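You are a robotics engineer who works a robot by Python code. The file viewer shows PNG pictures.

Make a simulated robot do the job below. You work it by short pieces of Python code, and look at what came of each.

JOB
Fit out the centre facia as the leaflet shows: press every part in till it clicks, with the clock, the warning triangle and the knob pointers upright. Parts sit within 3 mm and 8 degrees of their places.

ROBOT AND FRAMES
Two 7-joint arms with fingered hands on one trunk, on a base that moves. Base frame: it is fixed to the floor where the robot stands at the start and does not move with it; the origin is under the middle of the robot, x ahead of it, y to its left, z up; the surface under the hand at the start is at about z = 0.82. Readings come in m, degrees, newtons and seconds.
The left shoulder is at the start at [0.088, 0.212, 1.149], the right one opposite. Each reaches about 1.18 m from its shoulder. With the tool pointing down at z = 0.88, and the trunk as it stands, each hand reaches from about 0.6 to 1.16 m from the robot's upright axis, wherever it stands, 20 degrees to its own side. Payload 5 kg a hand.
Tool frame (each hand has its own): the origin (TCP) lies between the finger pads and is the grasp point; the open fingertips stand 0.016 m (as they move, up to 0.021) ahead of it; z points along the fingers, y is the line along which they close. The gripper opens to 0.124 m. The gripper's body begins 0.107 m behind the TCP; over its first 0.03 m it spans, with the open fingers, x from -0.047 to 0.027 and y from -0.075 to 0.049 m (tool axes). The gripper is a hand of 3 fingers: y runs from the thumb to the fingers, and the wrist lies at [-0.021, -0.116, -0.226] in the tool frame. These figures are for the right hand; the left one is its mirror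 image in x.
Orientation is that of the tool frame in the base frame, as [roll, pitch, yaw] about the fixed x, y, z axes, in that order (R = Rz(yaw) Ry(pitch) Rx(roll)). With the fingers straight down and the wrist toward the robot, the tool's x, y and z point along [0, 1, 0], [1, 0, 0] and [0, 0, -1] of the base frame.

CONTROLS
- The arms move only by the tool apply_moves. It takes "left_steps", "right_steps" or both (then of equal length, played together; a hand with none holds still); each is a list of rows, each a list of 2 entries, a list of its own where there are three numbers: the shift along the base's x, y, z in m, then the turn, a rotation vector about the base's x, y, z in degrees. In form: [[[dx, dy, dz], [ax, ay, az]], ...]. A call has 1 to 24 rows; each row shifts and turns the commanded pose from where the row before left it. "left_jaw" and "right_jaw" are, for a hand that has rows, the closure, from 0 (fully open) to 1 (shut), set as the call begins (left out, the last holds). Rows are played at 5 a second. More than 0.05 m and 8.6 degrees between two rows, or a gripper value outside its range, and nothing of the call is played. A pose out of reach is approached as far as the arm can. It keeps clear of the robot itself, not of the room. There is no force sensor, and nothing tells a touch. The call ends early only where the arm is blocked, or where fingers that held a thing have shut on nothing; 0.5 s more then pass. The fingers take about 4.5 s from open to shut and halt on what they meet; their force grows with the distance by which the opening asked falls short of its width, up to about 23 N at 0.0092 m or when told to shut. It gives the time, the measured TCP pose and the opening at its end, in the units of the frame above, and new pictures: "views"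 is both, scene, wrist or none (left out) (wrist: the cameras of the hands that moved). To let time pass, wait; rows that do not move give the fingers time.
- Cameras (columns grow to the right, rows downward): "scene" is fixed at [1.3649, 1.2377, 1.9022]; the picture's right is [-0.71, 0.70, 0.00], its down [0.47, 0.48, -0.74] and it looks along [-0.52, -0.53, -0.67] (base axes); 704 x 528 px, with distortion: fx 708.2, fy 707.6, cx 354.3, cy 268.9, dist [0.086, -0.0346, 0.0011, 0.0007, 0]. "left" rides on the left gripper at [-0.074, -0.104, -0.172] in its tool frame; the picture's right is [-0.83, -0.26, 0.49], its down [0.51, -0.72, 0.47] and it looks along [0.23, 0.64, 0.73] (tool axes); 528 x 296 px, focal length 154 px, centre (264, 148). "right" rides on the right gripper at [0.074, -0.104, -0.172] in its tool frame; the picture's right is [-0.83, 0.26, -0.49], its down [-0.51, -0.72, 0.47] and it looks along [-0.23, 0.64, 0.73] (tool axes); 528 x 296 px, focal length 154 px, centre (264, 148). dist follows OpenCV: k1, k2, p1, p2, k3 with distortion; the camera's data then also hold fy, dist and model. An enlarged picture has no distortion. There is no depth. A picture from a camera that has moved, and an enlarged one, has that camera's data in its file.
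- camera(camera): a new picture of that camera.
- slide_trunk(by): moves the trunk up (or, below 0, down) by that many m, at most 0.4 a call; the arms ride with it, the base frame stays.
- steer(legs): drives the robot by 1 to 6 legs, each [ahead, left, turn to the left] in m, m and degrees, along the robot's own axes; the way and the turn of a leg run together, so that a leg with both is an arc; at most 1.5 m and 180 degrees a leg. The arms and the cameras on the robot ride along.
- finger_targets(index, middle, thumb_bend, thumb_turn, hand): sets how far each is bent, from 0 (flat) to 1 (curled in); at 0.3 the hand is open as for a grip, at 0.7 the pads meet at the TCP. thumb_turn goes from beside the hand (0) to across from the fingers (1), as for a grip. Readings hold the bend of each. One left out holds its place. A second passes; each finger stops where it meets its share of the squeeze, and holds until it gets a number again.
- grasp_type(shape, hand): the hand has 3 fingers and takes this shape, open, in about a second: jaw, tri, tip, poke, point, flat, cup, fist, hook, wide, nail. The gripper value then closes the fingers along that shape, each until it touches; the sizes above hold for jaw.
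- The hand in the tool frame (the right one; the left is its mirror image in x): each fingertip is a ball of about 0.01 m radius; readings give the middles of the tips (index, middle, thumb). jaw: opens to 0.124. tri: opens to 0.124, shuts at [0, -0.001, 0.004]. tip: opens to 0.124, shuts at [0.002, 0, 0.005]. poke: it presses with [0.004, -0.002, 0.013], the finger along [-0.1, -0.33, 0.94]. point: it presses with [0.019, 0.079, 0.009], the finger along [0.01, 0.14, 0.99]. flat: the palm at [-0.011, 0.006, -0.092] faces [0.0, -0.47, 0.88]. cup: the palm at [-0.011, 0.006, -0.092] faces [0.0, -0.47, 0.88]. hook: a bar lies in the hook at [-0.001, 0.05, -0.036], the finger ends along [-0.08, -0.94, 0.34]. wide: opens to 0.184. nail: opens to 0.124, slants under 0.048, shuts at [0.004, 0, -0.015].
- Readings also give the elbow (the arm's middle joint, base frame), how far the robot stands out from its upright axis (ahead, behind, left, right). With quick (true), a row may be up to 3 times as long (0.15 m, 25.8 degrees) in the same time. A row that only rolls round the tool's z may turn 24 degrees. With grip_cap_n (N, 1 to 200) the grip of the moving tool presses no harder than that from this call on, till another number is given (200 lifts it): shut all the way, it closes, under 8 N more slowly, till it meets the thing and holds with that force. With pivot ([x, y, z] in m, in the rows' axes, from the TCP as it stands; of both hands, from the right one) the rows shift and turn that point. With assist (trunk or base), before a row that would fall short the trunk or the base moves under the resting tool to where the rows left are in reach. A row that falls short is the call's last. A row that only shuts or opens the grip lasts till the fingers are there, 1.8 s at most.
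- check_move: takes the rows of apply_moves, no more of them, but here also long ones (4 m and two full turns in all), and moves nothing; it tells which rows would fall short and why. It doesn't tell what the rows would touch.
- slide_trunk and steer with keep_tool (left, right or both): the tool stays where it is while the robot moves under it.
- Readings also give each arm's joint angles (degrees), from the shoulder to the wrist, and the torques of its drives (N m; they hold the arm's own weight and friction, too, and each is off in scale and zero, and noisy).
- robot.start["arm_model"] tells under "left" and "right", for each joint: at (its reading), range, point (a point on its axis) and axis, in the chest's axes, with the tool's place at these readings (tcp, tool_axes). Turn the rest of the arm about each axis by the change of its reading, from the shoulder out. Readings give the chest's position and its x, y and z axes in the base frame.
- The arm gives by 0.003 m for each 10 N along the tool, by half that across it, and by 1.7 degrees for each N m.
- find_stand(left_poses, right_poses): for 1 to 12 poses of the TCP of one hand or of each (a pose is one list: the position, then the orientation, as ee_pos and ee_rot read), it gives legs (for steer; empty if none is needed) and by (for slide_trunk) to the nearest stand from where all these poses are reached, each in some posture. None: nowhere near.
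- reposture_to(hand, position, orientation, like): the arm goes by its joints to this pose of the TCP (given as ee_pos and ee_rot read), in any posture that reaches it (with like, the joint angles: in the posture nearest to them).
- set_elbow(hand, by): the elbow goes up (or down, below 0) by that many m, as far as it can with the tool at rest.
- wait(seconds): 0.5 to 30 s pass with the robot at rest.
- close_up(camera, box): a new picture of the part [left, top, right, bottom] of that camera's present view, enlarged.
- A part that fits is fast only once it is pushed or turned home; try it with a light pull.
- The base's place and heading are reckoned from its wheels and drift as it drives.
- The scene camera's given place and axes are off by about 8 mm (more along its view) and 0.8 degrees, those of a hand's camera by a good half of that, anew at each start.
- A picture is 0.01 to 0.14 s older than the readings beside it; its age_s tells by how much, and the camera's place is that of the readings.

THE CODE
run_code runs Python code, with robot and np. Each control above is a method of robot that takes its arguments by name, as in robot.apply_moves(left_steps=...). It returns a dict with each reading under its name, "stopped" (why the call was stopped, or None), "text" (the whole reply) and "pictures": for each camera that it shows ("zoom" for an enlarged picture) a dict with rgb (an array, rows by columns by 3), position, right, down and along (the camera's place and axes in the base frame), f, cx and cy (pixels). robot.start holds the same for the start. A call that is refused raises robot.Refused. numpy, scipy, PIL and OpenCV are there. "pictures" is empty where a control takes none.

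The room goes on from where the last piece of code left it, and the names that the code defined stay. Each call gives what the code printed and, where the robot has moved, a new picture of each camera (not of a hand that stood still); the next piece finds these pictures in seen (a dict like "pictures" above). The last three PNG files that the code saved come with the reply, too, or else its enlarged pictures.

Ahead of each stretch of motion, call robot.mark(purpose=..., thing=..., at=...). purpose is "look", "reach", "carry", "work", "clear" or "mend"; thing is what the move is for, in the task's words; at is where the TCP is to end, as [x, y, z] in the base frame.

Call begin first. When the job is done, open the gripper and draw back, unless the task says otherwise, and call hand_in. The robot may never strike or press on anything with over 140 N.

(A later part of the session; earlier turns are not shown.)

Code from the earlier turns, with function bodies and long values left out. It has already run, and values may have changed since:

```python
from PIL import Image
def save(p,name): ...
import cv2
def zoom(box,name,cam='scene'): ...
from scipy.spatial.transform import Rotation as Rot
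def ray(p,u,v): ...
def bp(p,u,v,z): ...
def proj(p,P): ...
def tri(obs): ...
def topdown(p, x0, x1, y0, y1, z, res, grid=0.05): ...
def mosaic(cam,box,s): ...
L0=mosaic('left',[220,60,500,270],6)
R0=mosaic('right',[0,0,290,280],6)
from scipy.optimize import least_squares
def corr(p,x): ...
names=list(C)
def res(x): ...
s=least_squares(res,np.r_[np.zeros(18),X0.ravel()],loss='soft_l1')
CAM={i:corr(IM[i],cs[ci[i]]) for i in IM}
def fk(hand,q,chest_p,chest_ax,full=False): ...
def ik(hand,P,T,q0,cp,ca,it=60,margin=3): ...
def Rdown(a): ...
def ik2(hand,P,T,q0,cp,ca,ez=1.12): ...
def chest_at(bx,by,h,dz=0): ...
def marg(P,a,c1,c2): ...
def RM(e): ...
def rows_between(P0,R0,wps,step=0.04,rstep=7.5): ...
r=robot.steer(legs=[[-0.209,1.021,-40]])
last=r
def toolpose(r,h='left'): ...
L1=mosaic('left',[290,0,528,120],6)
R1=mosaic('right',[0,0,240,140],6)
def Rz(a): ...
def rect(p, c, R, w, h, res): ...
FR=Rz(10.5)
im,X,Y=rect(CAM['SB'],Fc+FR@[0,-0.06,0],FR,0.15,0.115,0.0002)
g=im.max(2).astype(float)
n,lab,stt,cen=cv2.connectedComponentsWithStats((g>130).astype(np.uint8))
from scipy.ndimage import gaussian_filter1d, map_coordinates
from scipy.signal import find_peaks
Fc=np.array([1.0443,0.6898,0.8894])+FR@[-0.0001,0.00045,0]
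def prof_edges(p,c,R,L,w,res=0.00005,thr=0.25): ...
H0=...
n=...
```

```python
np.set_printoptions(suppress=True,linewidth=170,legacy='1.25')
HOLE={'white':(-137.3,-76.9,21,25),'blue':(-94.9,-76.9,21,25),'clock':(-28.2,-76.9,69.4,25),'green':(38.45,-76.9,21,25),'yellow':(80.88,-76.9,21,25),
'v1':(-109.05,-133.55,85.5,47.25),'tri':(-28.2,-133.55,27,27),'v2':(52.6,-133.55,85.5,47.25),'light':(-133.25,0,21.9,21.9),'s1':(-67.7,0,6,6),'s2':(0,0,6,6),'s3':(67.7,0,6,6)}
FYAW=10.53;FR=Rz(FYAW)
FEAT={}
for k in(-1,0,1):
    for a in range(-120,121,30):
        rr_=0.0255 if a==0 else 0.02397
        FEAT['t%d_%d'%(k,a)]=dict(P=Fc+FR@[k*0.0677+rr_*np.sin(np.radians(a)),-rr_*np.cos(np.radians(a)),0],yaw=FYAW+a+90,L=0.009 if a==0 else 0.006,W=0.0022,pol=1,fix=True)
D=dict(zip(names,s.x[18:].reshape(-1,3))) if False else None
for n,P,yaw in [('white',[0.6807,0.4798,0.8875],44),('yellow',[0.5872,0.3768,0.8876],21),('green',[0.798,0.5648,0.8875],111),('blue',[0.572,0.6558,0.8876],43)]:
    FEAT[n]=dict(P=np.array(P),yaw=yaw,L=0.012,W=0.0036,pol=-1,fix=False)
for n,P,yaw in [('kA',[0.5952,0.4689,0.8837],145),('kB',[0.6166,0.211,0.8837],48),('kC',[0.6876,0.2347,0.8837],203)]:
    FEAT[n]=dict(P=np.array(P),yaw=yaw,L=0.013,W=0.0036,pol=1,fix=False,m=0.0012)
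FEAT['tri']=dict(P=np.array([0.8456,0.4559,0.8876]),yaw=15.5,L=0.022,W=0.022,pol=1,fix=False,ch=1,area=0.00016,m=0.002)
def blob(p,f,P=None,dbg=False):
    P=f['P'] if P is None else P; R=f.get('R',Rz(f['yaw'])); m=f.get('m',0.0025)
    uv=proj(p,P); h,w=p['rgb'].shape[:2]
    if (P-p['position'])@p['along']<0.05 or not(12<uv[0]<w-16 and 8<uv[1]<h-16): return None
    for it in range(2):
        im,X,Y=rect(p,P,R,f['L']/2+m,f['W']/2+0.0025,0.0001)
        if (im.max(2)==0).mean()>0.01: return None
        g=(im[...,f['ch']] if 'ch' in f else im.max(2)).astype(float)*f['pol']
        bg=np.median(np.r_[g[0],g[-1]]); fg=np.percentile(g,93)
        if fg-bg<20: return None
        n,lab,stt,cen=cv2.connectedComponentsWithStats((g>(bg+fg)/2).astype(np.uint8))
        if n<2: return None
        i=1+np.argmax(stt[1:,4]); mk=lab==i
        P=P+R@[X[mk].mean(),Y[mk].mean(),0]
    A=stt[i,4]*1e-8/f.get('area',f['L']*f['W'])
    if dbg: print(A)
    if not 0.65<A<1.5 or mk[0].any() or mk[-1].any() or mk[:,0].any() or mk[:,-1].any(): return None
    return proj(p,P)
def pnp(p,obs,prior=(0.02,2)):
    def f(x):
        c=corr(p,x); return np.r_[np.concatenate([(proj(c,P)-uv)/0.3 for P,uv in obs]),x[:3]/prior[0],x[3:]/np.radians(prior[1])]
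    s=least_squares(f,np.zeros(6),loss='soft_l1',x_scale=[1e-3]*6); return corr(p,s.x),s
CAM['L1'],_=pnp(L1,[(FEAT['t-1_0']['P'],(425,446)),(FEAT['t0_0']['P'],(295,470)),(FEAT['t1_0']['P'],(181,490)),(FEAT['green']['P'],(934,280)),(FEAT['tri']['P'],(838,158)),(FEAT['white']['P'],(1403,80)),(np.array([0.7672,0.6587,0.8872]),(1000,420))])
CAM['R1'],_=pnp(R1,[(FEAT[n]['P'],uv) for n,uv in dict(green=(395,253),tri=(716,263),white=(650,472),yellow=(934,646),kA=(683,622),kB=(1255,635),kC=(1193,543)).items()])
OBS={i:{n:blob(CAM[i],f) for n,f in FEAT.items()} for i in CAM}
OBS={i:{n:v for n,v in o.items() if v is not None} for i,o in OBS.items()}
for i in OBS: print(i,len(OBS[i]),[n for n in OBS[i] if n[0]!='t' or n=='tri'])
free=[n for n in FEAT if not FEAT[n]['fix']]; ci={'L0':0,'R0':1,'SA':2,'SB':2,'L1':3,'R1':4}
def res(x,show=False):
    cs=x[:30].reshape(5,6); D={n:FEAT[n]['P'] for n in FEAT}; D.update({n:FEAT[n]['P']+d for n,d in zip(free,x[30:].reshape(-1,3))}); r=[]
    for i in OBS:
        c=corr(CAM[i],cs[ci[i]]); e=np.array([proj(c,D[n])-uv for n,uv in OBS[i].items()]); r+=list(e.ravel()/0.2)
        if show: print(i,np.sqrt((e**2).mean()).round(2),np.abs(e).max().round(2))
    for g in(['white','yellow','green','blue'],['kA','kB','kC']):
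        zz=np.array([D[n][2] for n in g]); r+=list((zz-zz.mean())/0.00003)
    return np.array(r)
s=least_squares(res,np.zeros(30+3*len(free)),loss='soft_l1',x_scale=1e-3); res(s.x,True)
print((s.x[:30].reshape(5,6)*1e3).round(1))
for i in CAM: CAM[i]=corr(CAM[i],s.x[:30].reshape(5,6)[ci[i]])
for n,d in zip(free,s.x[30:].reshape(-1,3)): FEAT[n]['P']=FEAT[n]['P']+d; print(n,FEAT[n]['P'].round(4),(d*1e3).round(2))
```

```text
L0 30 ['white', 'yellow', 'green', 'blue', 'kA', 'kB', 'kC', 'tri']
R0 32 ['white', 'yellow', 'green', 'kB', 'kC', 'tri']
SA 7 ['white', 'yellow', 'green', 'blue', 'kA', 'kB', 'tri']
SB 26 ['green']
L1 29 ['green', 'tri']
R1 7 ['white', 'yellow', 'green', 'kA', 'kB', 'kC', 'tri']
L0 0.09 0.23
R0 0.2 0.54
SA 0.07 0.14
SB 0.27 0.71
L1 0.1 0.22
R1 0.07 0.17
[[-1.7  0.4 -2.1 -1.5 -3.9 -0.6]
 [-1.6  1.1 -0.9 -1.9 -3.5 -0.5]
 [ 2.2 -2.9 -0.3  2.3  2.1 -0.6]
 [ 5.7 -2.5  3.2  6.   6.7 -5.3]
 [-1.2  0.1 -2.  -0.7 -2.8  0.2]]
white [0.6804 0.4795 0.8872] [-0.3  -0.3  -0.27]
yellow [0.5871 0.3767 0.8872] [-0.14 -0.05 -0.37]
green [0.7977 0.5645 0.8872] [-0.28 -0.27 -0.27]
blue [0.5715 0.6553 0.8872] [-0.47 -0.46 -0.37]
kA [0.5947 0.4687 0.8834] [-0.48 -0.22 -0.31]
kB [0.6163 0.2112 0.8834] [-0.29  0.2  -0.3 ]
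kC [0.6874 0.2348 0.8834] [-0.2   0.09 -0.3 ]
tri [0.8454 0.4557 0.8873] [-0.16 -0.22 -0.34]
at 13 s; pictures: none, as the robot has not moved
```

```python
def unit(v): return v/np.linalg.norm(v,axis=-1,keepdims=True)
# part frame (mm): origin at the middle of the top face, x along the facia's u when fitted, -y is "up"
DIM={'sw':dict(w=26,h=30,t=12,pw=20,ph=24,H=28,r=1.0,sl=12,sw=3.5),
'tri':dict(w=32,h=32,t=12,pw=26,ph=26,H=28,r=1.0),
'clock':dict(w=74,h=30,t=12,pw=68.4,ph=24,H=28,r=1.0,dl=70,dw=26),
'vent':dict(w=90.5,h=52,t=10,pw=84.5,ph=46,H=26),
'knob':dict(R=17,H=24,r=1.5,p0=2,p1=15,pw=3.5),
'light':dict(R=11,r=2,t=14,Rf=14,tf=17,Rp=10.5,H=33)}
KIND={'white':'sw','yellow':'sw','green':'sw','blue':'sw','tri':'tri','clock':'clock','v1':'vent','v2':'vent','kA':'knob','kB':'knob','kC':'knob','light':'light'}
def prims(kind,d):
    if kind in('sw','tri','clock'):
        L=[('box',d['w'],d['h'],0,-d['t'],d['r'],1.5),('box',d['pw'],d['ph'],-d['t'],-d['H'],0.0,1.0)]
        if kind=='sw': L.append(('rect',0,0,d['sl'],d['sw'],0.2))
        if kind=='clock': L.append(('rect',0,0,d['dl'],d['dw'],0.2))
        return L
    if kind=='vent': return [('box',d['w'],d['h'],0,-d['t'],0.0,5),('box',d['pw'],d['ph'],-d['t'],-d['H'],0.0,2)]
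    if kind=='knob': return [('cyl',d['R'],0,-d['H'],d['r'],0,d.get('R2',d['R'])),('rect',0,-(d['p0']+d['p1'])/2,d['pw'],d['p1']-d['p0'],0.2)]
    if kind=='light': return [('cyl',d['R'],0,-d['t'],d['r'],None,d.get('R2',d['R'])),('cyl',d['Rf'],-d['t'],-d['tf'],0,0,d['Rf']),('cyl',d['Rp'],-d['tf'],-d['H'],None,0,d['Rp'])]
def samples(kind,d,cam):
    """edge points, tangents, visibility; cam = camera place in the part frame (mm)"""
    PP=[];TT=[];VV=[];ID=[];pr=prims(kind,d)
    for j,q in enumerate(pr):
        def add(P,T,V): PP.append(P);TT.append(np.broadcast_to(T,P.shape));VV.append(np.broadcast_to(V,len(P)));ID.append(np.full(len(P),j))
        if q[0]=='box':
            _,w,h,z0,z1,r,mg=q; hs=np.array([w/2,h/2,(z0-z1)/2]);c=np.array([0,0,(z0+z1)/2]);E=np.eye(3)
            for ax in range(3):
                a,b=[k for k in range(3) if k!=ax]; n=[16 if kind in('vent','clock') else 10,10,5][ax]
                for sa in(-1,1):
                    for sb in(-1,1):
                        if j==1 and ax!=2 and sb==1: continue
                        n1,n2=E[a]*sa,E[b]*sb; core=c+n1*(hs[a]-r)+n2*(hs[b]-r); v=unit(cam-core)
                        v1,v2=v@n1>0,v@n2>0
                        o=unit(np.cross(E[ax],v)); o=o*np.sign(o@(n1+n2)+1e-12)
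                        P=core+o*r+np.linspace(-1,1,n)[:,None]*E[ax]*(hs[ax]-(mg if ax<2 else 1.5))
                        vis=(v1!=v2) or (v1 and v2 and kind=='vent' and j==0)
                        if kind=='vent' and ax==2 and j==0: vis=False
                        add(P,E[ax],vis)
        if q[0]=='rect':
            _,x,y,w,h,z=q
            for s_ in(-1,1):
                n=6 if (kind!='knob') else 2; add(np.c_[x+np.linspace(-1,1,n)*(w/2-1),np.full(n,y+s_*h/2),np.full(n,z)],np.array([1.,0,0]),True)
                n=2 if kind=='sw' else 6; add(np.c_[np.full(n,x+s_*w/2),y+np.linspace(-1,1,n)*(h/2-1),np.full(n,z)],np.array([0,1.,0]),True)
        if q[0]=='cyl':
            _,R,z0,z1,r0,r1,R2=q; th=np.linspace(0,2*np.pi,48,endpoint=False); N=np.c_[np.cos(th),np.sin(th),0*th];T=np.c_[-np.sin(th),np.cos(th),0*th]
            for z,r,sg,Rr in((z0,r0,1,R),(z1,r1,-1,R2)):
                if r is None: continue
                core=N*(Rr-r)+[0,0,z-sg*r]; v=unit(cam-core); o=unit(np.cross(T,v)); o=o*np.sign((o*(N+[0,0,sg])).sum(1))[:,None]
                add(core+o*r,T,(unit(v*[1,1,0])*N).sum(1)*sg<-0.1)
            v=unit(cam*[1,1,0]);o=np.array([-v[1],v[0],0]); tt=np.linspace(0.15,0.85,6)[:,None]
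            for s_ in(-1,1): add(s_*o*(R+(R2-R)*tt)+np.array([0,0,1.])*(z0+(z1-z0)*tt),np.array([0,0,1.]),abs(z1-z0)>6)
    P=np.vstack(PP);T=np.vstack(TT);V=np.concatenate(VV).copy();ID=np.concatenate(ID)
    for j,q in enumerate(pr):
        if q[0]=='rect': continue
        z0,z1=(q[3],q[4]) if q[0]=='box' else (q[2],q[3])
        for z in np.linspace(z0,z1,5):
            t=(z-P[:,2])/(cam[2]-P[:,2]); Q=P+(cam-P)*t[:,None]
            ins=(np.abs(Q[:,0])<q[1]/2+0.8)&(np.abs(Q[:,1])<q[2]/2+0.8) if q[0]=='box' else np.hypot(Q[:,0],Q[:,1])<q[1]+0.8
            V&=~(ins&(t>0)&(ID!=j))
    return P,T,V,ID
def wsamples(kind,d,P0,R0,cam):
    P,T,V,ID=samples(kind,d,R0.T@(cam['position']-P0)*1e3); return P0+P@R0.T*1e-3,T@R0.T,V,ID
def find_edges(cam,P,T,rad,thr=2.0):
    uv=proj(cam,P); t=unit(proj(cam,P+T*1e-4)-uv); n=np.c_[-t[:,1],t[:,0]]
    ss=np.arange(-rad-2,rad+2.01,0.25); G=0
    for k in(-1.5,-0.5,0.5,1.5):
        q=(uv[:,None]+ss[None,:,None]*n[:,None]+k*t[:,None]).astype(np.float32)
        G=G+cv2.remap(cam['rgb'],q[...,0],q[...,1],cv2.INTER_LINEAR).astype(float)/4
    g=np.linalg.norm(gaussian_filter1d(G,2.5,axis=1,order=1),axis=2)*4/1.73
    ismax=np.zeros_like(g,bool); ismax[:,1:-1]=(g[:,1:-1]>=g[:,:-2])&(g[:,1:-1]>g[:,2:]); ismax&=np.abs(ss)<=rad
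    sc=np.sqrt(g)*np.exp(-0.5*(ss/rad*1.2)**2)*ismax; i=np.clip(sc.argmax(1),1,len(ss)-2); k=np.arange(len(P))
    a,b,c=g[k,i-1],g[k,i],g[k,i+1]; off=ss[i]+0.25*0.5*(a-c)/(a-2*b+c-1e-9)
    ok=(b>thr)&(sc.max(1)>0)&(G.max(2).min(1)>0)
    if 'mask' in cam:
        h,w=cam['mask'].shape; ok&=~cam['mask'][np.clip(uv[:,1].astype(int),0,h-1),np.clip(uv[:,0].astype(int),0,w-1)]
    return uv+n*off[:,None],n,ok
def fit_parts(poses,cams,kind,dims=(),dof=(0,1,2,5),rads=(1.5,1.0,0.6),prior=None,show=True,samez=False):
    d=dict(DIM[kind]); poses={n:(np.array(P),R) for n,(P,R) in poses.items()}; p00=dict(poses); nd=len(dof)
    for rad in rads:
        M=[]
        for n,(P0,R0) in poses.items():
            for cn,c in cams.items():
                if n in c.get('skip',()): continue
                P,T,V,ID=wsamples(kind,d,P0,R0,c); ppm=c['f']/((P0-c['position'])@c['along'])*1e-3
                m,nn,ok=find_edges(c,P,T,max(1.5,rad*ppm)); ok&=V
                if ok.sum()>3: M.append((n,cn,m[ok],nn[ok],ok))
        def unpack(x):
            ps={}
            for k,(n,(P0,R0)) in enumerate(poses.items()):
                e=np.zeros(6);e[list(dof)]=x[k*nd:(k+1)*nd]; ps[n]=(P0+e[:3]*1e-3,Rot.from_rotvec(np.radians(e[3:])).as_matrix()@R0)
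            dd=dict(d)
            for k,nm in enumerate(dims): dd[nm]=d[nm]+x[len(poses)*nd+k]
            return ps,dd
        def f(x,sep=False):
            ps,dd=unpack(x); r=[((proj(cams[cn],wsamples(kind,dd,*ps[n],cams[cn])[0][ok])-m)*nn).sum(1)/0.3 for n,cn,m,nn,ok in M]
            if sep: return r
            if prior is not None:
                for n in ps: r+=[np.r_[(ps[n][0]-p00[n][0])*1e3,np.degrees(Rot.from_matrix(ps[n][1]@p00[n][1].T).as_rotvec())]/np.array(prior)/3]*9
            if samez: z=np.array([ps[n][0][2] for n in ps]); r+=[(z-z.mean())/0.0001]*20
            return np.concatenate(r+[x*0.02])
        s=least_squares(f,np.zeros(len(poses)*nd+len(dims)),loss='cauchy',f_scale=1.5,diff_step=None,max_nfev=30)
        rs=f(s.x,True); poses,d=unpack(s.x)
    sd=np.sqrt(np.diag(np.linalg.inv(s.jac.T@s.jac)))
    if show: print(' '.join('%s/%s %d/%d %.2f;'%(n,cn,(np.abs(r)<3).sum(),len(r),np.median(np.abs(r))*0.3) for (n,cn,*_),r in zip(M,rs)),'sd',sd[:nd].round(2))
    return poses,d,[(n,cn,m,np.abs(r)<3) for (n,cn,m,*_),r in zip(M,rs)]
def overlay(cam,kind,P0,R0,size=380,half=None,pts=None,gam=0.7):
    P,T,V,ID=wsamples(kind,DIM[kind],P0,R0,cam); uv=proj(cam,P); c=(uv.max(0)+uv.min(0))/2; hf=half or (uv.max(0)-uv.min(0)).max()*0.65; k=size/2/hf
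    im=cv2.warpAffine(cam['rgb'],np.array([[k,0,size/2-k*c[0]],[0,k,size/2-k*c[1]]]),(size,size),flags=cv2.INTER_CUBIC)
    im=(255*(im/255.)**gam).astype(np.uint8)
    for q in (uv[V]-c)*k+size/2: cv2.circle(im,(int(q[0]*16),int(q[1]*16)),20,(255,0,255),-1,cv2.LINE_AA,4)
    return im
PART={n:(FEAT[n]['P']-[0,0,0.0002],Rz(FEAT[n]['yaw'])) for n in('white','yellow','green','blue')}
CS={k:CAM[k] for k in('SA','L0','R0','R1','L1')}; CS['SA']['skip']=('kC',)
ps,d,_=fit_parts(PART,CS,'sw',dims=('w','h','t','pw','ph','H','r','sl','sw'),rads=(2,1.2,0.7),samez=True); PART.update(ps); DIM['sw']=d
def yaw(R): return np.degrees(np.arctan2(R[1,0],R[0,0]))
print({k:round(v,2) for k,v in d.items()}); print({n:(P.round(4),round(yaw(R),1)) for n,(P,R) in ps.items()})
Image.fromarray(np.hstack([overlay(CS[c],'sw',*PART['green']) for c in('SA','L0','R0','L1')])).save('a.png')
```

```text
white/SA 80/84 0.24; white/L0 70/76 0.18; white/R0 68/85 0.31; white/R1 70/72 0.29; white/L1 62/70 0.24; yellow/SA 85/91 0.23; yellow/L0 67/69 0.16; yellow/R0 63/71 0.22; yellow/R1 67/71 0.29; green/SA 72/87 0.18; green/L0 72/72 0.15; green/R0 75/86 0.24; green/R1 72/82 0.26; green/L1 72/77 0.12; blue/SA 76/85 0.13; blue/L0 68/68 0.14; blue/R1 3/4 0.66; sd [0.01 0.01 0.02 0.07]
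{'w': 26.16, 'h': 30.19, 't': 11.37, 'pw': 19.49, 'ph': 24.35, 'H': 27.52, 'r': 1.52, 'sl': 12.23, 'sw': 3.1}
{'white': (array([0.6804, 0.4795, 0.8871]), 44.1), 'yellow': (array([0.5871, 0.3768, 0.887 ]), 22.1), 'green': (array([0.7977, 0.5645, 0.887 ]), 110.1), 'blue': (array([0.5714, 0.6553, 0.8871]), 43.2)}
at 13 s; pictures: a.png
```

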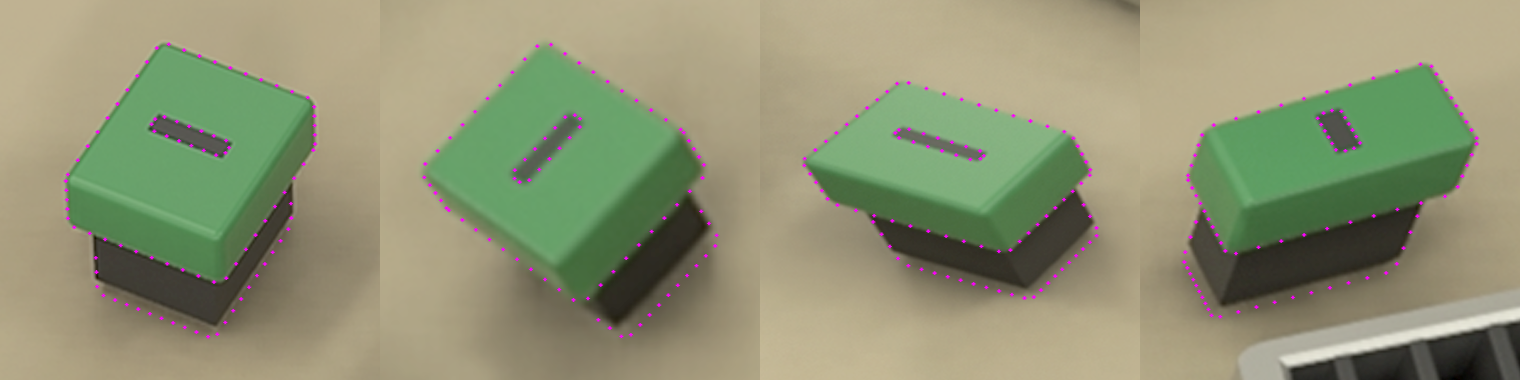

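```python
def dofit(ns,kind,dims,rads=(2.5,1.5,1.0,0.6),**k):
    ps,d,_=fit_parts({n:PART[n] for n in ns},CS,kind,dims=dims,rads=rads,samez=len(ns)>1,**k); PART.update(ps); DIM[kind]=d
    print({k:round(v,2) for k,v in d.items()}); print({n:(P.round(4),round(yaw(R),1)) for n,(P,R) in ps.items()})
DIM['sw'].update(H=25,pw=20,ph=24,t=11)
dofit(['white','yellow','green','blue'],'sw',('w','h','t','pw','ph','H','r'))
DIM['tri'].update(H=25,t=11,r=1.3);DIM['clock'].update(H=25,t=11);DIM['vent'].update(H=24,t=10);DIM['knob'].update(H=21,R=16.5);DIM['light'].update(H=30,t=13,tf=16)
PART['tri']=(np.array([0.846,0.4538,0.887]),Rz(15.5)); dofit(['tri'],'tri',('w','h','t','pw','ph','H'))
PART['clock']=(np.array([0.6155,0.3172,0.887]),Rz(4.7)); dofit(['clock'],'clock',('w','h','t','pw','ph','H','dl','dw'))
PART['v1']=(np.array([0.561,0.5753,0.886]),Rz(15.5));PART['v2']=(np.array([0.767,0.6584,0.886]),Rz(104.5)); dofit(['v1','v2'],'vent',('w','h','t','pw','ph','H'))
for n in('kA','kB','kC'): R=Rz(FEAT[n]['yaw']+90); PART[n]=(FEAT[n]['P']+R@[0,0.009,-0.0002],R)
DIM['knob'].update(R2=17,p0=2.5,p1=15.5); dofit(['kA','kB','kC'],'knob',('R','R2','H','p0','p1','pw'))
PART['light']=(np.array([0.675,0.3904,0.892]),Rz(0)); dofit(['light'],'light',('R','t','Rf','tf','Rp','H'),dof=(0,1,2))
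Image.fromarray(np.vstack([np.hstack([overlay(CS[c],KIND[n],*PART[n],size=320) for n in('tri','clock','v1','kA','light')]) for c in('SA','L0','R1')])).save('a.png')
```

```text
white/SA 81/84 0.22; white/L0 77/77 0.15; white/R0 86/90 0.23; white/R1 89/89 0.25; white/L1 62/73 0.23; yellow/SA 92/92 0.23; yellow/L0 75/78 0.15; yellow/R0 73/79 0.22; yellow/R1 88/88 0.24; green/SA 90/90 0.12; green/L0 81/82 0.17; green/R0 89/92 0.20; green/R1 74/86 0.31; green/L1 91/92 0.15; blue/SA 80/81 0.13; blue/L0 78/78 0.16; blue/R1 6/7 0.32; sd [0.01 0.01 0.02 0.07]
{'w': 26.15, 'h': 30.18, 't': 11.4, 'pw': 20.06, 'ph': 23.97, 'H': 24.74, 'r': 1.52, 'sl': 12.23, 'sw': 3.1}
{'white': (array([0.6805, 0.4795, 0.8871]), 44.1), 'yellow': (array([0.5871, 0.3768, 0.887 ]), 22.1), 'green': (array([0.7977, 0.5645, 0.887 ]), 110.1), 'blue': (array([0.5715, 0.6553, 0.8871]), 43.2)}
tri/SA 76/76 0.14; tri/L0 74/74 0.18; tri/R0 73/75 0.32; tri/R1 65/69 0.22; tri/L1 63/75 0.20; sd [0.01 0.02 0.04 0.07]
{'w': 31.94, 'h': 32.04, 't': 11.36, 'pw': 26.06, 'ph': 25.93, 'H': 24.65, 'r': 1.3}
{'tri': (array([0.8461, 0.4532, 0.887 ]), 14.9)}
clock/SA 117/117 0.09; clock/L0 97/98 0.12; clock/R0 88/88 0.07; clock/R1 96/99 0.30; sd [0.01 0.01 0.02 0.02]
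{'w': 74.31, 'h': 29.83, 't': 11.42, 'pw': 68.63, 'ph': 24.05, 'H': 24.62, 'r': 1.0, 'dl': 70.92, 'dw': 26.5}
{'clock': (array([0.615 , 0.3171, 0.8871]), 4.9)}
v1/SA 107/107 0.10; v1/L0 62/62 0.10; v1/R1 91/91 0.16; v2/SA 108/108 0.12; v2/L0 90/90 0.14; v2/R0 40/40 0.14; v2/R1 60/60 0.24; v2/L1 107/107 0.09; sd [0.01 0.01 0.02 0.02]
{'w': 91.07, 'h': 52.72, 't': 11.26, 'pw': 84.3, 'ph': 45.83, 'H': 25.13}
{'v1': (array([0.5608, 0.5749, 0.8871]), 15.6), 'v2': (array([0.7669, 0.6584, 0.887 ]), 104.2)}
kA/SA 74/74 0.15; kA/L0 70/73 0.11; kA/R0 13/17 0.72; kA/R1 71/72 0.21; kB/SA 72/72 0.22; kB/L0 72/72 0.24; kB/R0 63/72 0.31; kB/R1 69/70 0.37; kC/L0 72/73 0.20; kC/R0 68/72 0.17; kC/R1 68/70 0.38; sd [0.02 0.02 0.03 0.21]
{'R': 16.9, 'H': 20.29, 'r': 1.5, 'p0': 1.68, 'p1': 15.33, 'pw': 3.66, 'R2': 17.17}
{'kA': (array([0.6016, 0.4636, 0.8829]), -126.6), 'kB': (array([0.6107, 0.2047, 0.883 ]), 139.0), 'kC': (array([0.6953, 0.2381, 0.8829]), -67.0)}
light/SA 87/88 0.17; light/L0 80/80 0.08; light/R0 74/78 0.12; light/R1 85/86 0.13; light/L1 20/20 0.14; sd [0.01 0.01 0.04]
{'R': 11.02, 'r': 2, 't': 14.1, 'Rf': 13.49, 'tf': 17.16, 'Rp': 10.53, 'H': 30.5}
{'light': (array([0.6751, 0.3906, 0.8931]), 0.0)}
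at 13 s; pictures: a.png
```

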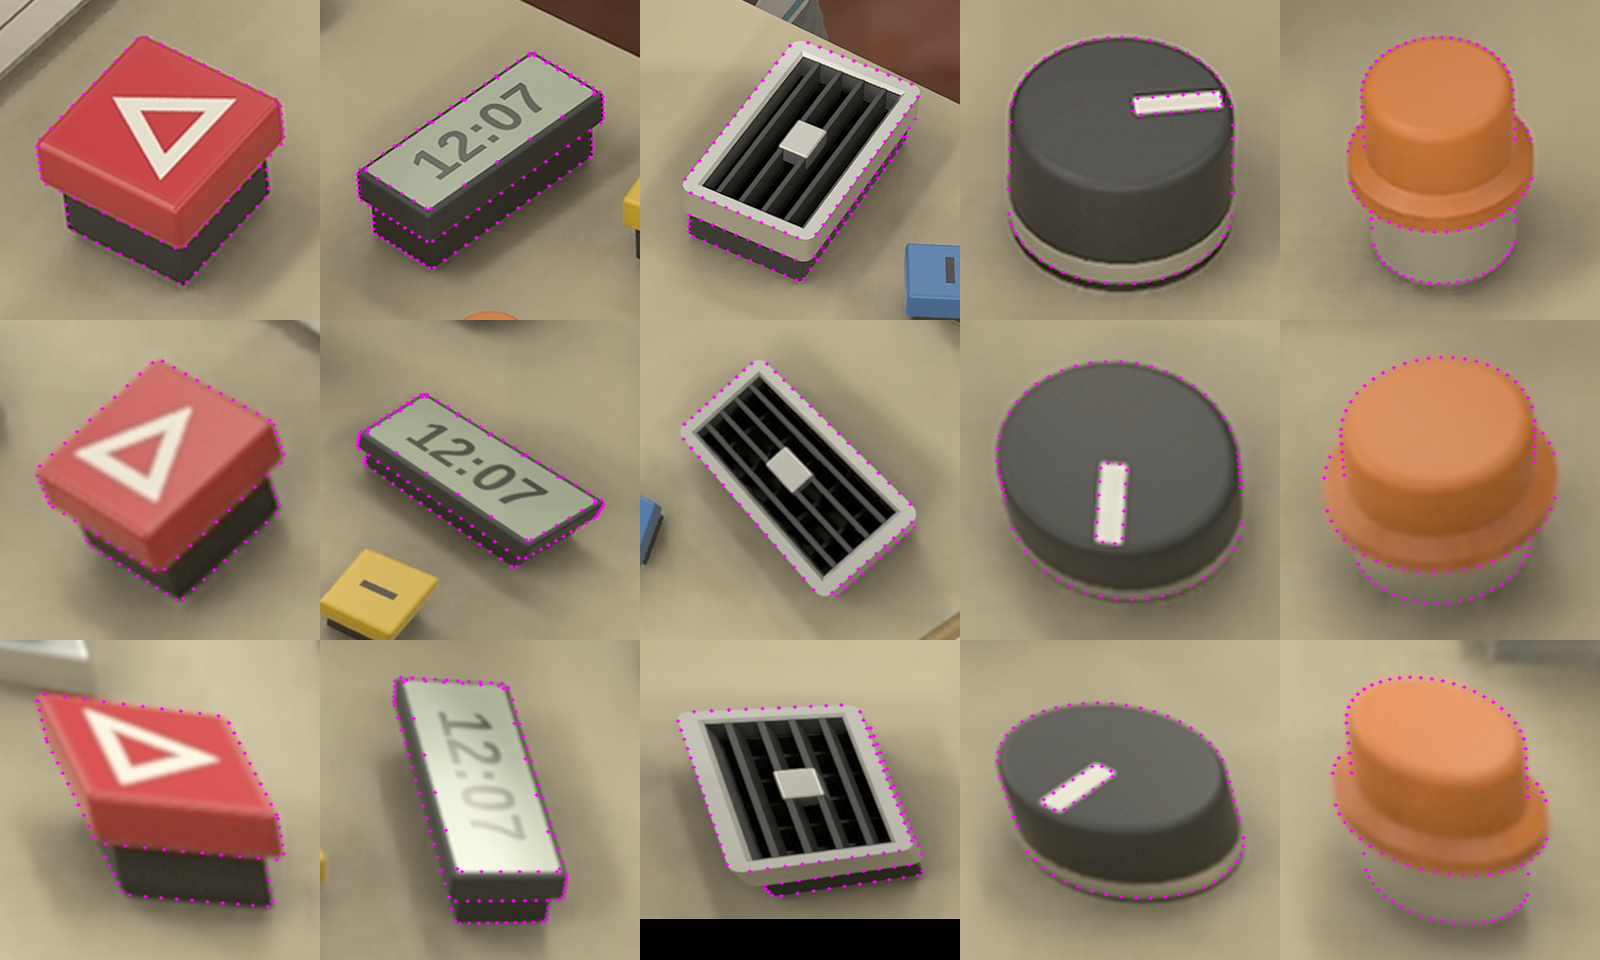

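```python
def camR(c):
    M=np.c_[c['right'],c['down'],c['along']]; U,_,Vt=np.linalg.svd(M); return U@Vt
# hand-eye records: (hand, epoch, reported camera, measured camera in W, sigma mm, sigma deg)
HE=[('left',0,L0,CAM['L0']),('right',0,R0,CAM['R0']),('left',1,L1,CAM['L1']),('right',1,R1,CAM['R1'])]
HE=[(h,e,(np.array(a['position']),camR(a)),(np.array(b['position']),camR(b))) for h,e,a,b in HE]
C0=np.array([0.85,0.55,0.89]); EP=1
def he_fit(show=True):
    global HX
    ne=EP+1
    def un(x): return dict(left=x[:6],right=x[6:12],z=x[12],tilt=x[13:15],s=x[15],ep=x[16:].reshape(ne,3))
    def f(x,sep=False):
        u=un(x);r=[]
        for h,e,(q,Q),(p,R) in HE:
            Rw=Rot.from_rotvec(np.radians([*u['tilt'],u['ep'][e,2]])).as_matrix(); t=np.array([*u['ep'][e,:2],u['z']])*1e-3
            pb=C0+t+(1+u['s']*1e-3)*Rw@(p-C0); Rb=Rw@R
            q2=q+Q@u[h][:3]*1e-3; Q2=Q@Rot.from_rotvec(np.radians(u[h][3:])).as_matrix()
            r.append(np.r_[(pb-q2)*1e3,np.degrees(Rot.from_matrix(Rb@Q2.T).as_rotvec())])
        if sep: return np.array(r)
        return np.r_[(np.array(r)/[.5,.5,.5,.08,.08,.08]).ravel(),x[:12]/np.tile([3,3,3,.3,.3,.3],2),x[13:15]/0.1,x[15]/8]
    s=least_squares(f,np.zeros(16+3*ne),loss='soft_l1'); HX=un(s.x)
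    if show: print({k:np.round(v,2).tolist() for k,v in HX.items()}); print(f(s.x,True)[-show if show>1 else 0:].round(2)); print('sd',np.sqrt(np.diag(np.linalg.inv(s.jac.T@s.jac)))[[12,15,-3,-2,-1]].round(2))
def W2B(P,R=None):
    Rw=Rot.from_rotvec(np.radians([*HX['tilt'],HX['ep'][EP,2]])).as_matrix(); t=np.array([*HX['ep'][EP,:2],HX['z']])*1e-3
    pb=C0+t+(1+HX['s']*1e-3)*Rw@(np.array(P)-C0); return pb if R is None else (pb,Rw@R)
def B2W(P,R=None):
    Rw=Rot.from_rotvec(np.radians([*HX['tilt'],HX['ep'][EP,2]])).as_matrix(); t=np.array([*HX['ep'][EP,:2],HX['z']])*1e-3
    pw=C0+Rw.T@(np.array(P)-C0-t)/(1+HX['s']*1e-3); return pw if R is None else (pw,Rw.T@R)
def camW(c,h):
    Q=camR(c); p,R=B2W(c['position']+Q@HX[h][:3]*1e-3,Q@Rot.from_rotvec(np.radians(HX[h][3:])).as_matrix())
    o=dict(c); o.update(position=p,right=R[:,0],down=R[:,1],along=R[:,2]); return o
he_fit()
CMD=[np.array(last['left_ee_pos']),Rdown(-38.9)]
print(W2B(PART['v1'][0]))
rr=rows_between(*CMD,[([0.76,0.84,1.05],Rdown(-58)),(W2B(PART['v1'][0])+[0,0,0.06],Rdown(-74.4))],0.045)
print(len(rr),robot.check_move(left_steps=rr)['text'])
```

```text
{'left': [1.29, -1.66, -2.13, 0.28, 0.29, -0.17], 'right': [-3.73, -0.71, 0.76, 0.27, 0.07, 0.04], 'z': 7.64, 'tilt': [-0.03, 0.02], 's': -14.27, 'ep': [[-4.9, -1.87, 0.21], [10.27, 31.3, 1.06]]}
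[[-0.03 -0.12 -0.21 -0.01  0.04 -0.02]
 [ 0.03  0.12 -0.21  0.    0.02  0.  ]
 [ 0.05  0.03  0.26 -0.04 -0.03  0.01]
 [-0.05 -0.03  0.16 -0.02 -0.02 -0.  ]]
sd [2.75 1.67 2.6  3.04 0.09]
[0.57475714 0.60055701 0.89481475]
17 every row is in reach
left fingertips at the last pose, as now bent (base frame): [[0.584, 0.53, 0.951], [0.608, 0.537, 0.95], [0.554, 0.67, 0.953]]
at 13 s; pictures: scene
```

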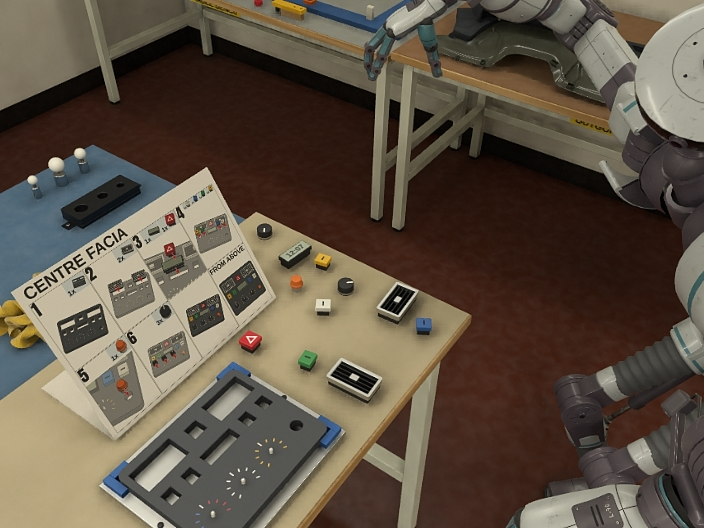

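```python
LOG=[]
def go(wps,jaw=None,step=0.045,rstep=8.0,cap=None,zeros=0,quiet=False):
    global last,CMD
    rows=rows_between(CMD[0],CMD[1],wps,step,rstep)+[[[0,0,0],[0,0,0]]]*zeros
    for i in range(0,len(rows),24):
        kw={}
        if jaw is not None and i==0: kw['left_jaw']=jaw
        if cap is not None and i==0: kw['grip_cap_n']=cap
        r=robot.apply_moves(left_steps=rows[i:i+24],**kw); last=r
        if r['stopped']: print('STOPPED',r['text']); break
    if wps: CMD=[np.array(wps[-1][0],float),wps[-1][1]]
    P,R=toolpose(r); LOG.append((CMD,{k:v for k,v in r.items() if k!='pictures'}))
    extra=[l for l in r['text'].split('\n') if not l.startswith(('time_s','left_','right_','trunk','robot x','stands','chest','left joints allow','right joints allow'))]
    if not quiet: print('t',r['time_s'],'pos',P,'err mm',((P-CMD[0])*1e3).round(1),'rot err',np.degrees(Rot.from_matrix(R@CMD[1].T).as_rotvec()).round(2),'open',r['left_opening'],'\n  q',r['left_joint angles'],'elbow',r['left_elbow'],'\n  tips',r['left_fingertips'],'bend',r['left_bend'],extra)
    if r['stopped']: raise RuntimeError(r['stopped'])
    return r
robot.mark(purpose='reach',thing='air vent',at=[0.575,0.60,0.897])
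go([([0.78,0.84,1.05],Rdown(-58))],jaw=0.37)
L2=mosaic('left',[200,0,528,200],6); save(L2,'a.png')
```

```text
t 15.7 pos [0.7791 0.8414 1.0511] err mm [-0.9  1.4  1.1] rot err [-0.  -0.   0.1] open 0.0793 
  q [9.8, 117.7, 31.5, 131.5, 86.7, -48.3, 45.5] elbow [0.7082, 1.3832, 1.3561] 
  tips [[-0.0077, 0.0487, 0.0048], [0.0142, 0.0478, 0.0051], [0.0008, -0.0501, 0.004]] bend [0.44, 0.45, 0.45, 0.99] []
at 16 s; pictures: scene, left, a.png
```

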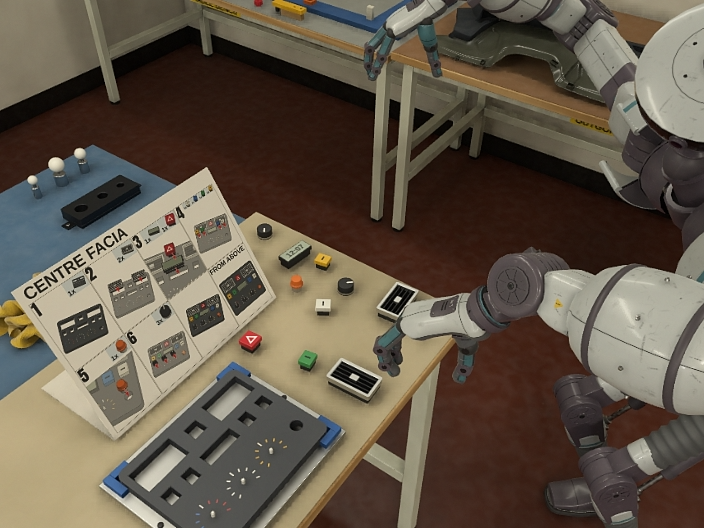

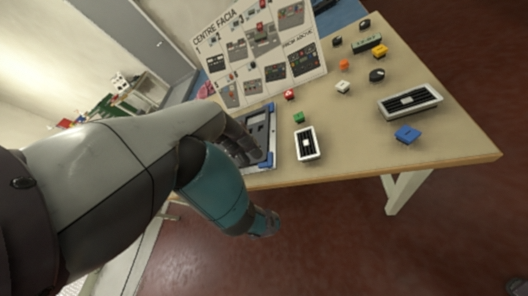

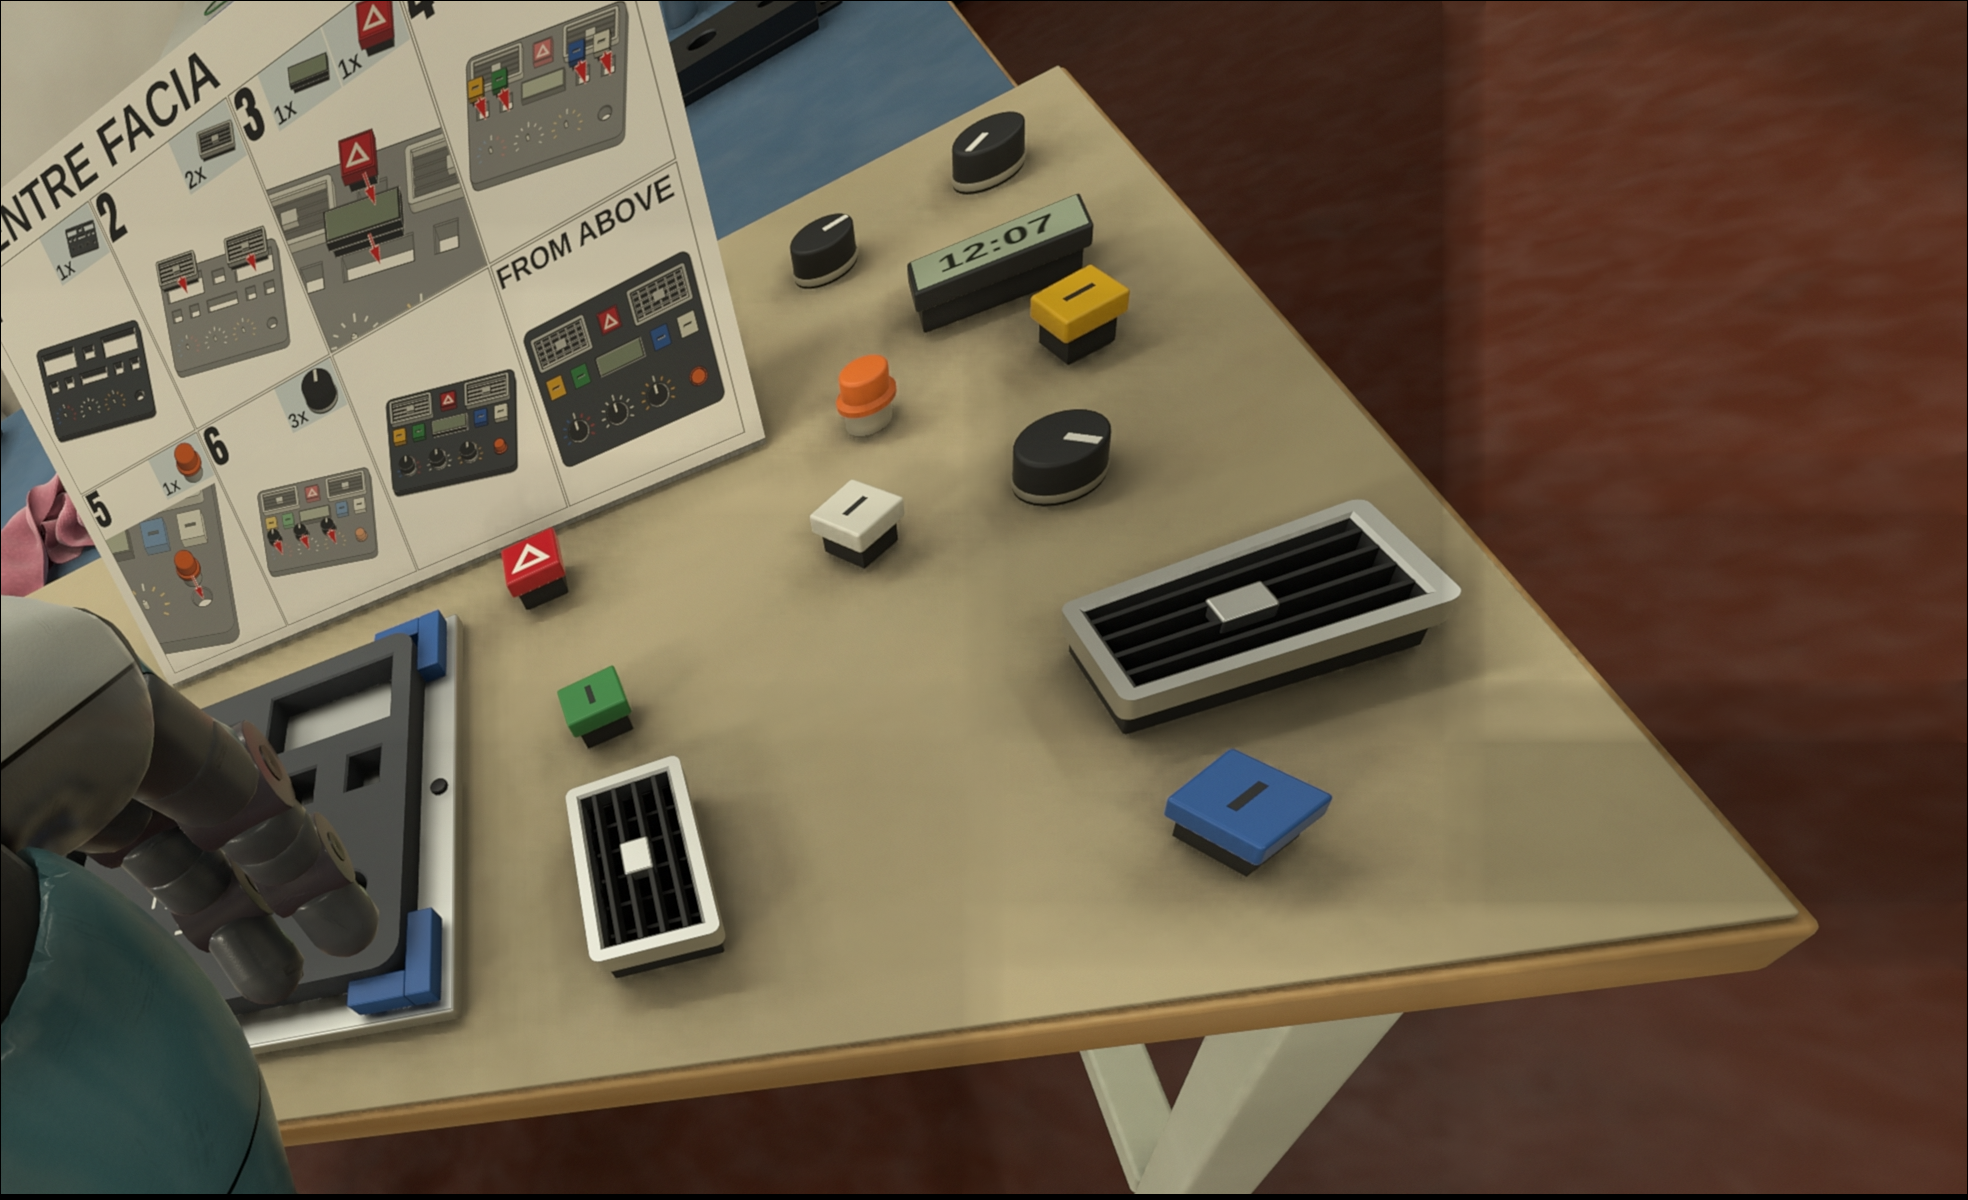

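```python
def hole_edges(cam,ns):
    PP=[];TT=[]
    for n in ns:
        u,v,w,h=HOLE[n]
        if n[0]=='s': continue
        if n=='light':
            th=np.linspace(0,2*np.pi,30,endpoint=False);N=np.c_[np.cos(th),np.sin(th),0*th];T=np.c_[-np.sin(th),np.cos(th),0*th]; P=N*w/2+[u,v,-1.2]
        else:
            P=[];T=[];N=[]
            for sg in(-1,1):
                for t in np.linspace(-1,1,int(w/4)): P.append([u+t*(w/2-2),v+sg*h/2,-1.2]);T.append([1,0,0]);N.append([0,sg,0])
                for t in np.linspace(-1,1,int(h/4)): P.append([u+sg*w/2,v+t*(h/2-2),-1.2]);T.append([0,1,0]);N.append([sg,0,0])
        P=Fc+np.array(P)@FR.T*1e-3;T=np.array(T)@FR.T;N=np.array(N)@FR.T
        k=(unit(cam['position']-P)*N).sum(1)<-0.12; PP.append(P[k]);TT.append(T[k])
    return (np.vstack(PP),np.vstack(TT)) if PP else (np.zeros((0,3)),np.zeros((0,3)))
DONE=[];GONE=[]
def locate(c,skip=(),rads=(3,2,1.5),prior=(0.003,0.3),blobs=True):
    c0=c
    for rad in rads:
        ob=[]
        for n,f in FEAT.items():
            if not blobs or n in GONE or n in skip: continue
            uv=blob(c,f)
            if uv is not None and not('mask' in c and c['mask'][int(uv[1]),int(uv[0])]): ob.append((f['P'],uv))
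        if rad==rads[0] and len(ob)>=4: c,_=pnp(c0,ob,prior)
        P,T=hole_edges(c,[n for n in HOLE if n not in DONE and n not in skip]); PP=[P];TT=[T]
        for n,(P0,R0) in PART.items():
            if n in skip or (n in GONE and n not in DONE) or (P0-c['position'])@c['along']<0.08: continue
            P,T,V,ID=wsamples(KIND[n],DIM[KIND[n]],P0,R0,c)
            if n in DONE: V&=P[:,2]>Fc[2]+0.003
            PP.append(P[V]);TT.append(T[V])
        P=np.vstack(PP);T=np.vstack(TT);k=(P-c['position'])@c['along']>0.06;P=P[k];T=T[k]; m,nn,ok=find_edges(c,P,T,rad);P,m,nn=P[ok],m[ok],nn[ok]
        def f(x):
            cc=corr(c0,x); return np.concatenate([((proj(cc,P)-m)*nn).sum(1)/0.4]+[(proj(cc,X)-uv)/0.3 for X,uv in ob]*4+[x[:3]/prior[0],x[3:]/np.radians(prior[1])])
        x0=np.r_[c['position']-c0['position'],Rot.from_matrix(camR(c)@camR(c0).T).as_rotvec()]
        s=least_squares(f,x0,loss='cauchy',f_scale=1.5,x_scale=1e-3); c=corr(c0,s.x)
    e=np.abs(s.fun[:len(P)])*0.4
    print('locate: blobs',len(ob),'edges',(e<1).sum(),'/',len(e),'med',np.median(e).round(2),'shift mm',(s.x[:3]*1e3).round(1),'deg',np.degrees(s.x[3:]).round(2))
    return c
def add_he(h,raw,c): HE.append((h,EP,(np.array(raw['position']),camR(raw)),(np.array(c['position']),camR(c))))
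c=locate(camW(L2,'left')); add_he('left',L2,c); he_fit()
def chk(wps,start=None):
    rows=rows_between(*(start or CMD),wps,0.5,40); r=robot.check_move(left_steps=rows); return len(rows),r['text'].split('\nleft fingertips')[0]
def PB(n,dz=0): return W2B(PART[n][0])+[0,0,dz]
def HW(n): return Fc+FR@[HOLE[n][0]*1e-3,HOLE[n][1]*1e-3,0]
def HB(n,dz=0): return W2B(HW(n))+[0,0,dz]
print(chk([(PB('v1'),Rdown(-74)),(HB('v1',.02),Rdown(-79)),(PB('v2'),Rdown(-75)),(HB('v2',.02),Rdown(11)),(PB('clock'),Rdown(-85)),(PB('kB'),Rdown(-15))]))
```

```text
locate: blobs 9 edges 1049 / 1078 med 0.19 shift mm [ 0.2 -2.3  1.2] deg [ 0.02 -0.02 -0.04]
{'left': [-1.53, -1.72, 0.08, 0.29, 0.3, -0.12], 'right': [-6.13, -3.04, 1.56, 0.24, 0.08, 0.07], 'z': 7.05, 'tilt': [-0.01, 0.02], 's': -14.37, 'ep': [[-2.91, 0.82, 0.16], [13.38, 32.56, 1.03]]}
[[-0.17 -0.   -0.62 -0.02  0.03 -0.02]
 [ 0.17  0.   -0.25  0.01  0.01 -0.01]
 [ 0.05  0.31 -0.01 -0.05 -0.02  0.03]
 [-0.03  0.14  0.2  -0.02 -0.02  0.01]
 [-0.01 -0.64  0.88  0.01 -0.01 -0.02]]
sd [2.72 1.67 2.42 2.34 0.09]
(11, 'left hand would fall short: row 6, 7, 8, 9, 10, 11 (row 6: joint 2 at its end (1 is at the shoulder); short by 0.045 m and 11.0 degrees; another posture of the arm reaches the last pose; with assist the robot looks for a place from which the rows are in reach)')
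at 16 s; pictures: scene
```

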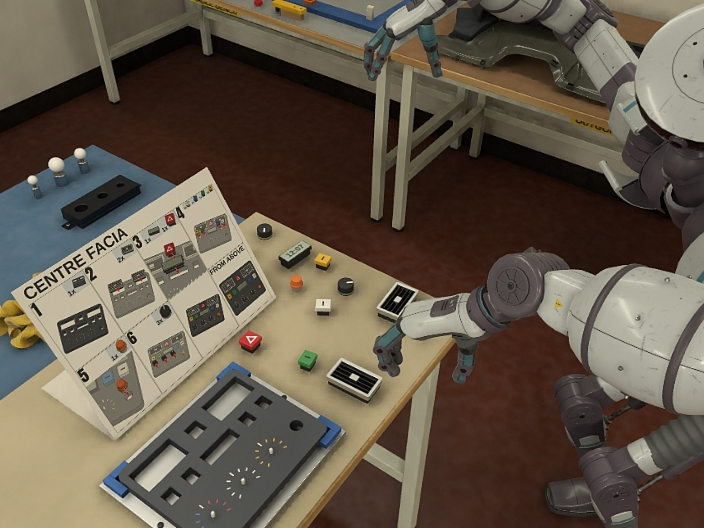

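```python
cp,ca=last['chest position'],last['chest axes']
Pg=PB('v1',0.085)
q1,ok,e=ik2('left',Pg,Rdown(-73.4),[118,46,-90,130,55,-68,57],cp,ca,1.2); print(q1.round(0),ok,e)
q0=np.array(last['left_joint angles'])
for t in np.linspace(0,1,9):
    P,T,pts,_=fk('left',q0+(q1-q0)*t,cp,ca,True); print(P.round(3),T[:,2].round(2),'elbow',pts[3].round(2))
```

```text
[130.  36. -90. 127.  65. -71.  63.] True 1.199999998571794
[0.78  0.84  1.052] [ 0. -0. -1.] elbow [0.71 1.38 1.36]
[0.827 0.904 1.049] [-0.04 -0.1  -0.99] elbow [0.68 1.46 1.3 ]
[0.843 0.927 1.025] [-0.11 -0.2  -0.97] elbow [0.67 1.49 1.22]
[0.834 0.903 0.995] [-0.19 -0.3  -0.94] elbow [0.69 1.48 1.13]
[0.803 0.84  0.976] [-0.28 -0.34 -0.9 ] elbow [0.72 1.43 1.07]
[0.751 0.76  0.974] [-0.34 -0.31 -0.89] elbow [0.77 1.36 1.04]
[0.685 0.685 0.981] [-0.33 -0.23 -0.91] elbow [0.81 1.26 1.05]
[0.619 0.631 0.984] [-0.22 -0.12 -0.97] elbow [0.83 1.16 1.11]
[0.578 0.602 0.979] [-0.  0. -1.] elbow [0.83 1.08 1.2 ]
at 16 s; pictures: none, as the robot has not moved
```

```python
r=robot.reposture_to(hand='left',position=Pg.tolist(),orientation=[180,0,90-73.4],like=q1.tolist()); last=r; print(r['text'])
CMD=[Pg.copy(),Rdown(-73.4)]
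L3=mosaic('left',[190,0,440,260],6); save(L3,'a.png')
```

```text
time_s: 23.8
left_ee_pos: [0.5773, 0.6017, 0.9791]
left_ee_rot: [-179.9, -0.1, 16.6]
left_opening: 0.079
left_shape: jaw
left_bend: [0.44, 0.45, 0.45, 0.99]
left_fingertips: [[-0.0077, 0.0487, 0.0048], [0.0142, 0.0478, 0.0051], [0.0008, -0.0501, 0.004]]
left_joint angles: [127.1, 35.5, -86.7, 127.3, 64.3, -73.3, 61.6]
left_joint torques: [32.7, -0.51, 16.67, 0.61, -0.36, 0.78, -0.51]
left_elbow: [0.8274, 1.0742, 1.181]
right_ee_pos: [0.2666, 0.2943, 1.159]
right_ee_rot: [180.0, 0.0, 51.1]
right_opening: 0.1236
right_shape: jaw
right_bend: [0.3, 0.3, 0.3, 0.97]
right_fingertips: [[0.0092, 0.0711, 0.0038], [-0.0158, 0.0716, 0.005], [0.0002, -0.0722, 0.002]]
right_joint angles: [122.7, 93.6, -57.1, 120.3, 89.8, -85.2, 27.3]
right_joint torques: [17.36, -0.52, 13.45, -4.0, -0.34, 0.77, 0.83]
right_elbow: [-0.2112, 0.4333, 1.1703]
trunk travel left (down, up): [-0.342, 0.221]
robot x, y, heading: [0.1512, 1.0288, -39.1]
stands out: [0.687, 0.286, 0.536, 0.77]
chest position: [0.2075, 0.984, 1.1623]
chest axes: [[0.653, -0.5273, -0.5436], [0.6283, 0.778, 0.0001], [0.4229, -0.3416, 0.8393]]
at 24 s; pictures: scene, left, a.png
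```

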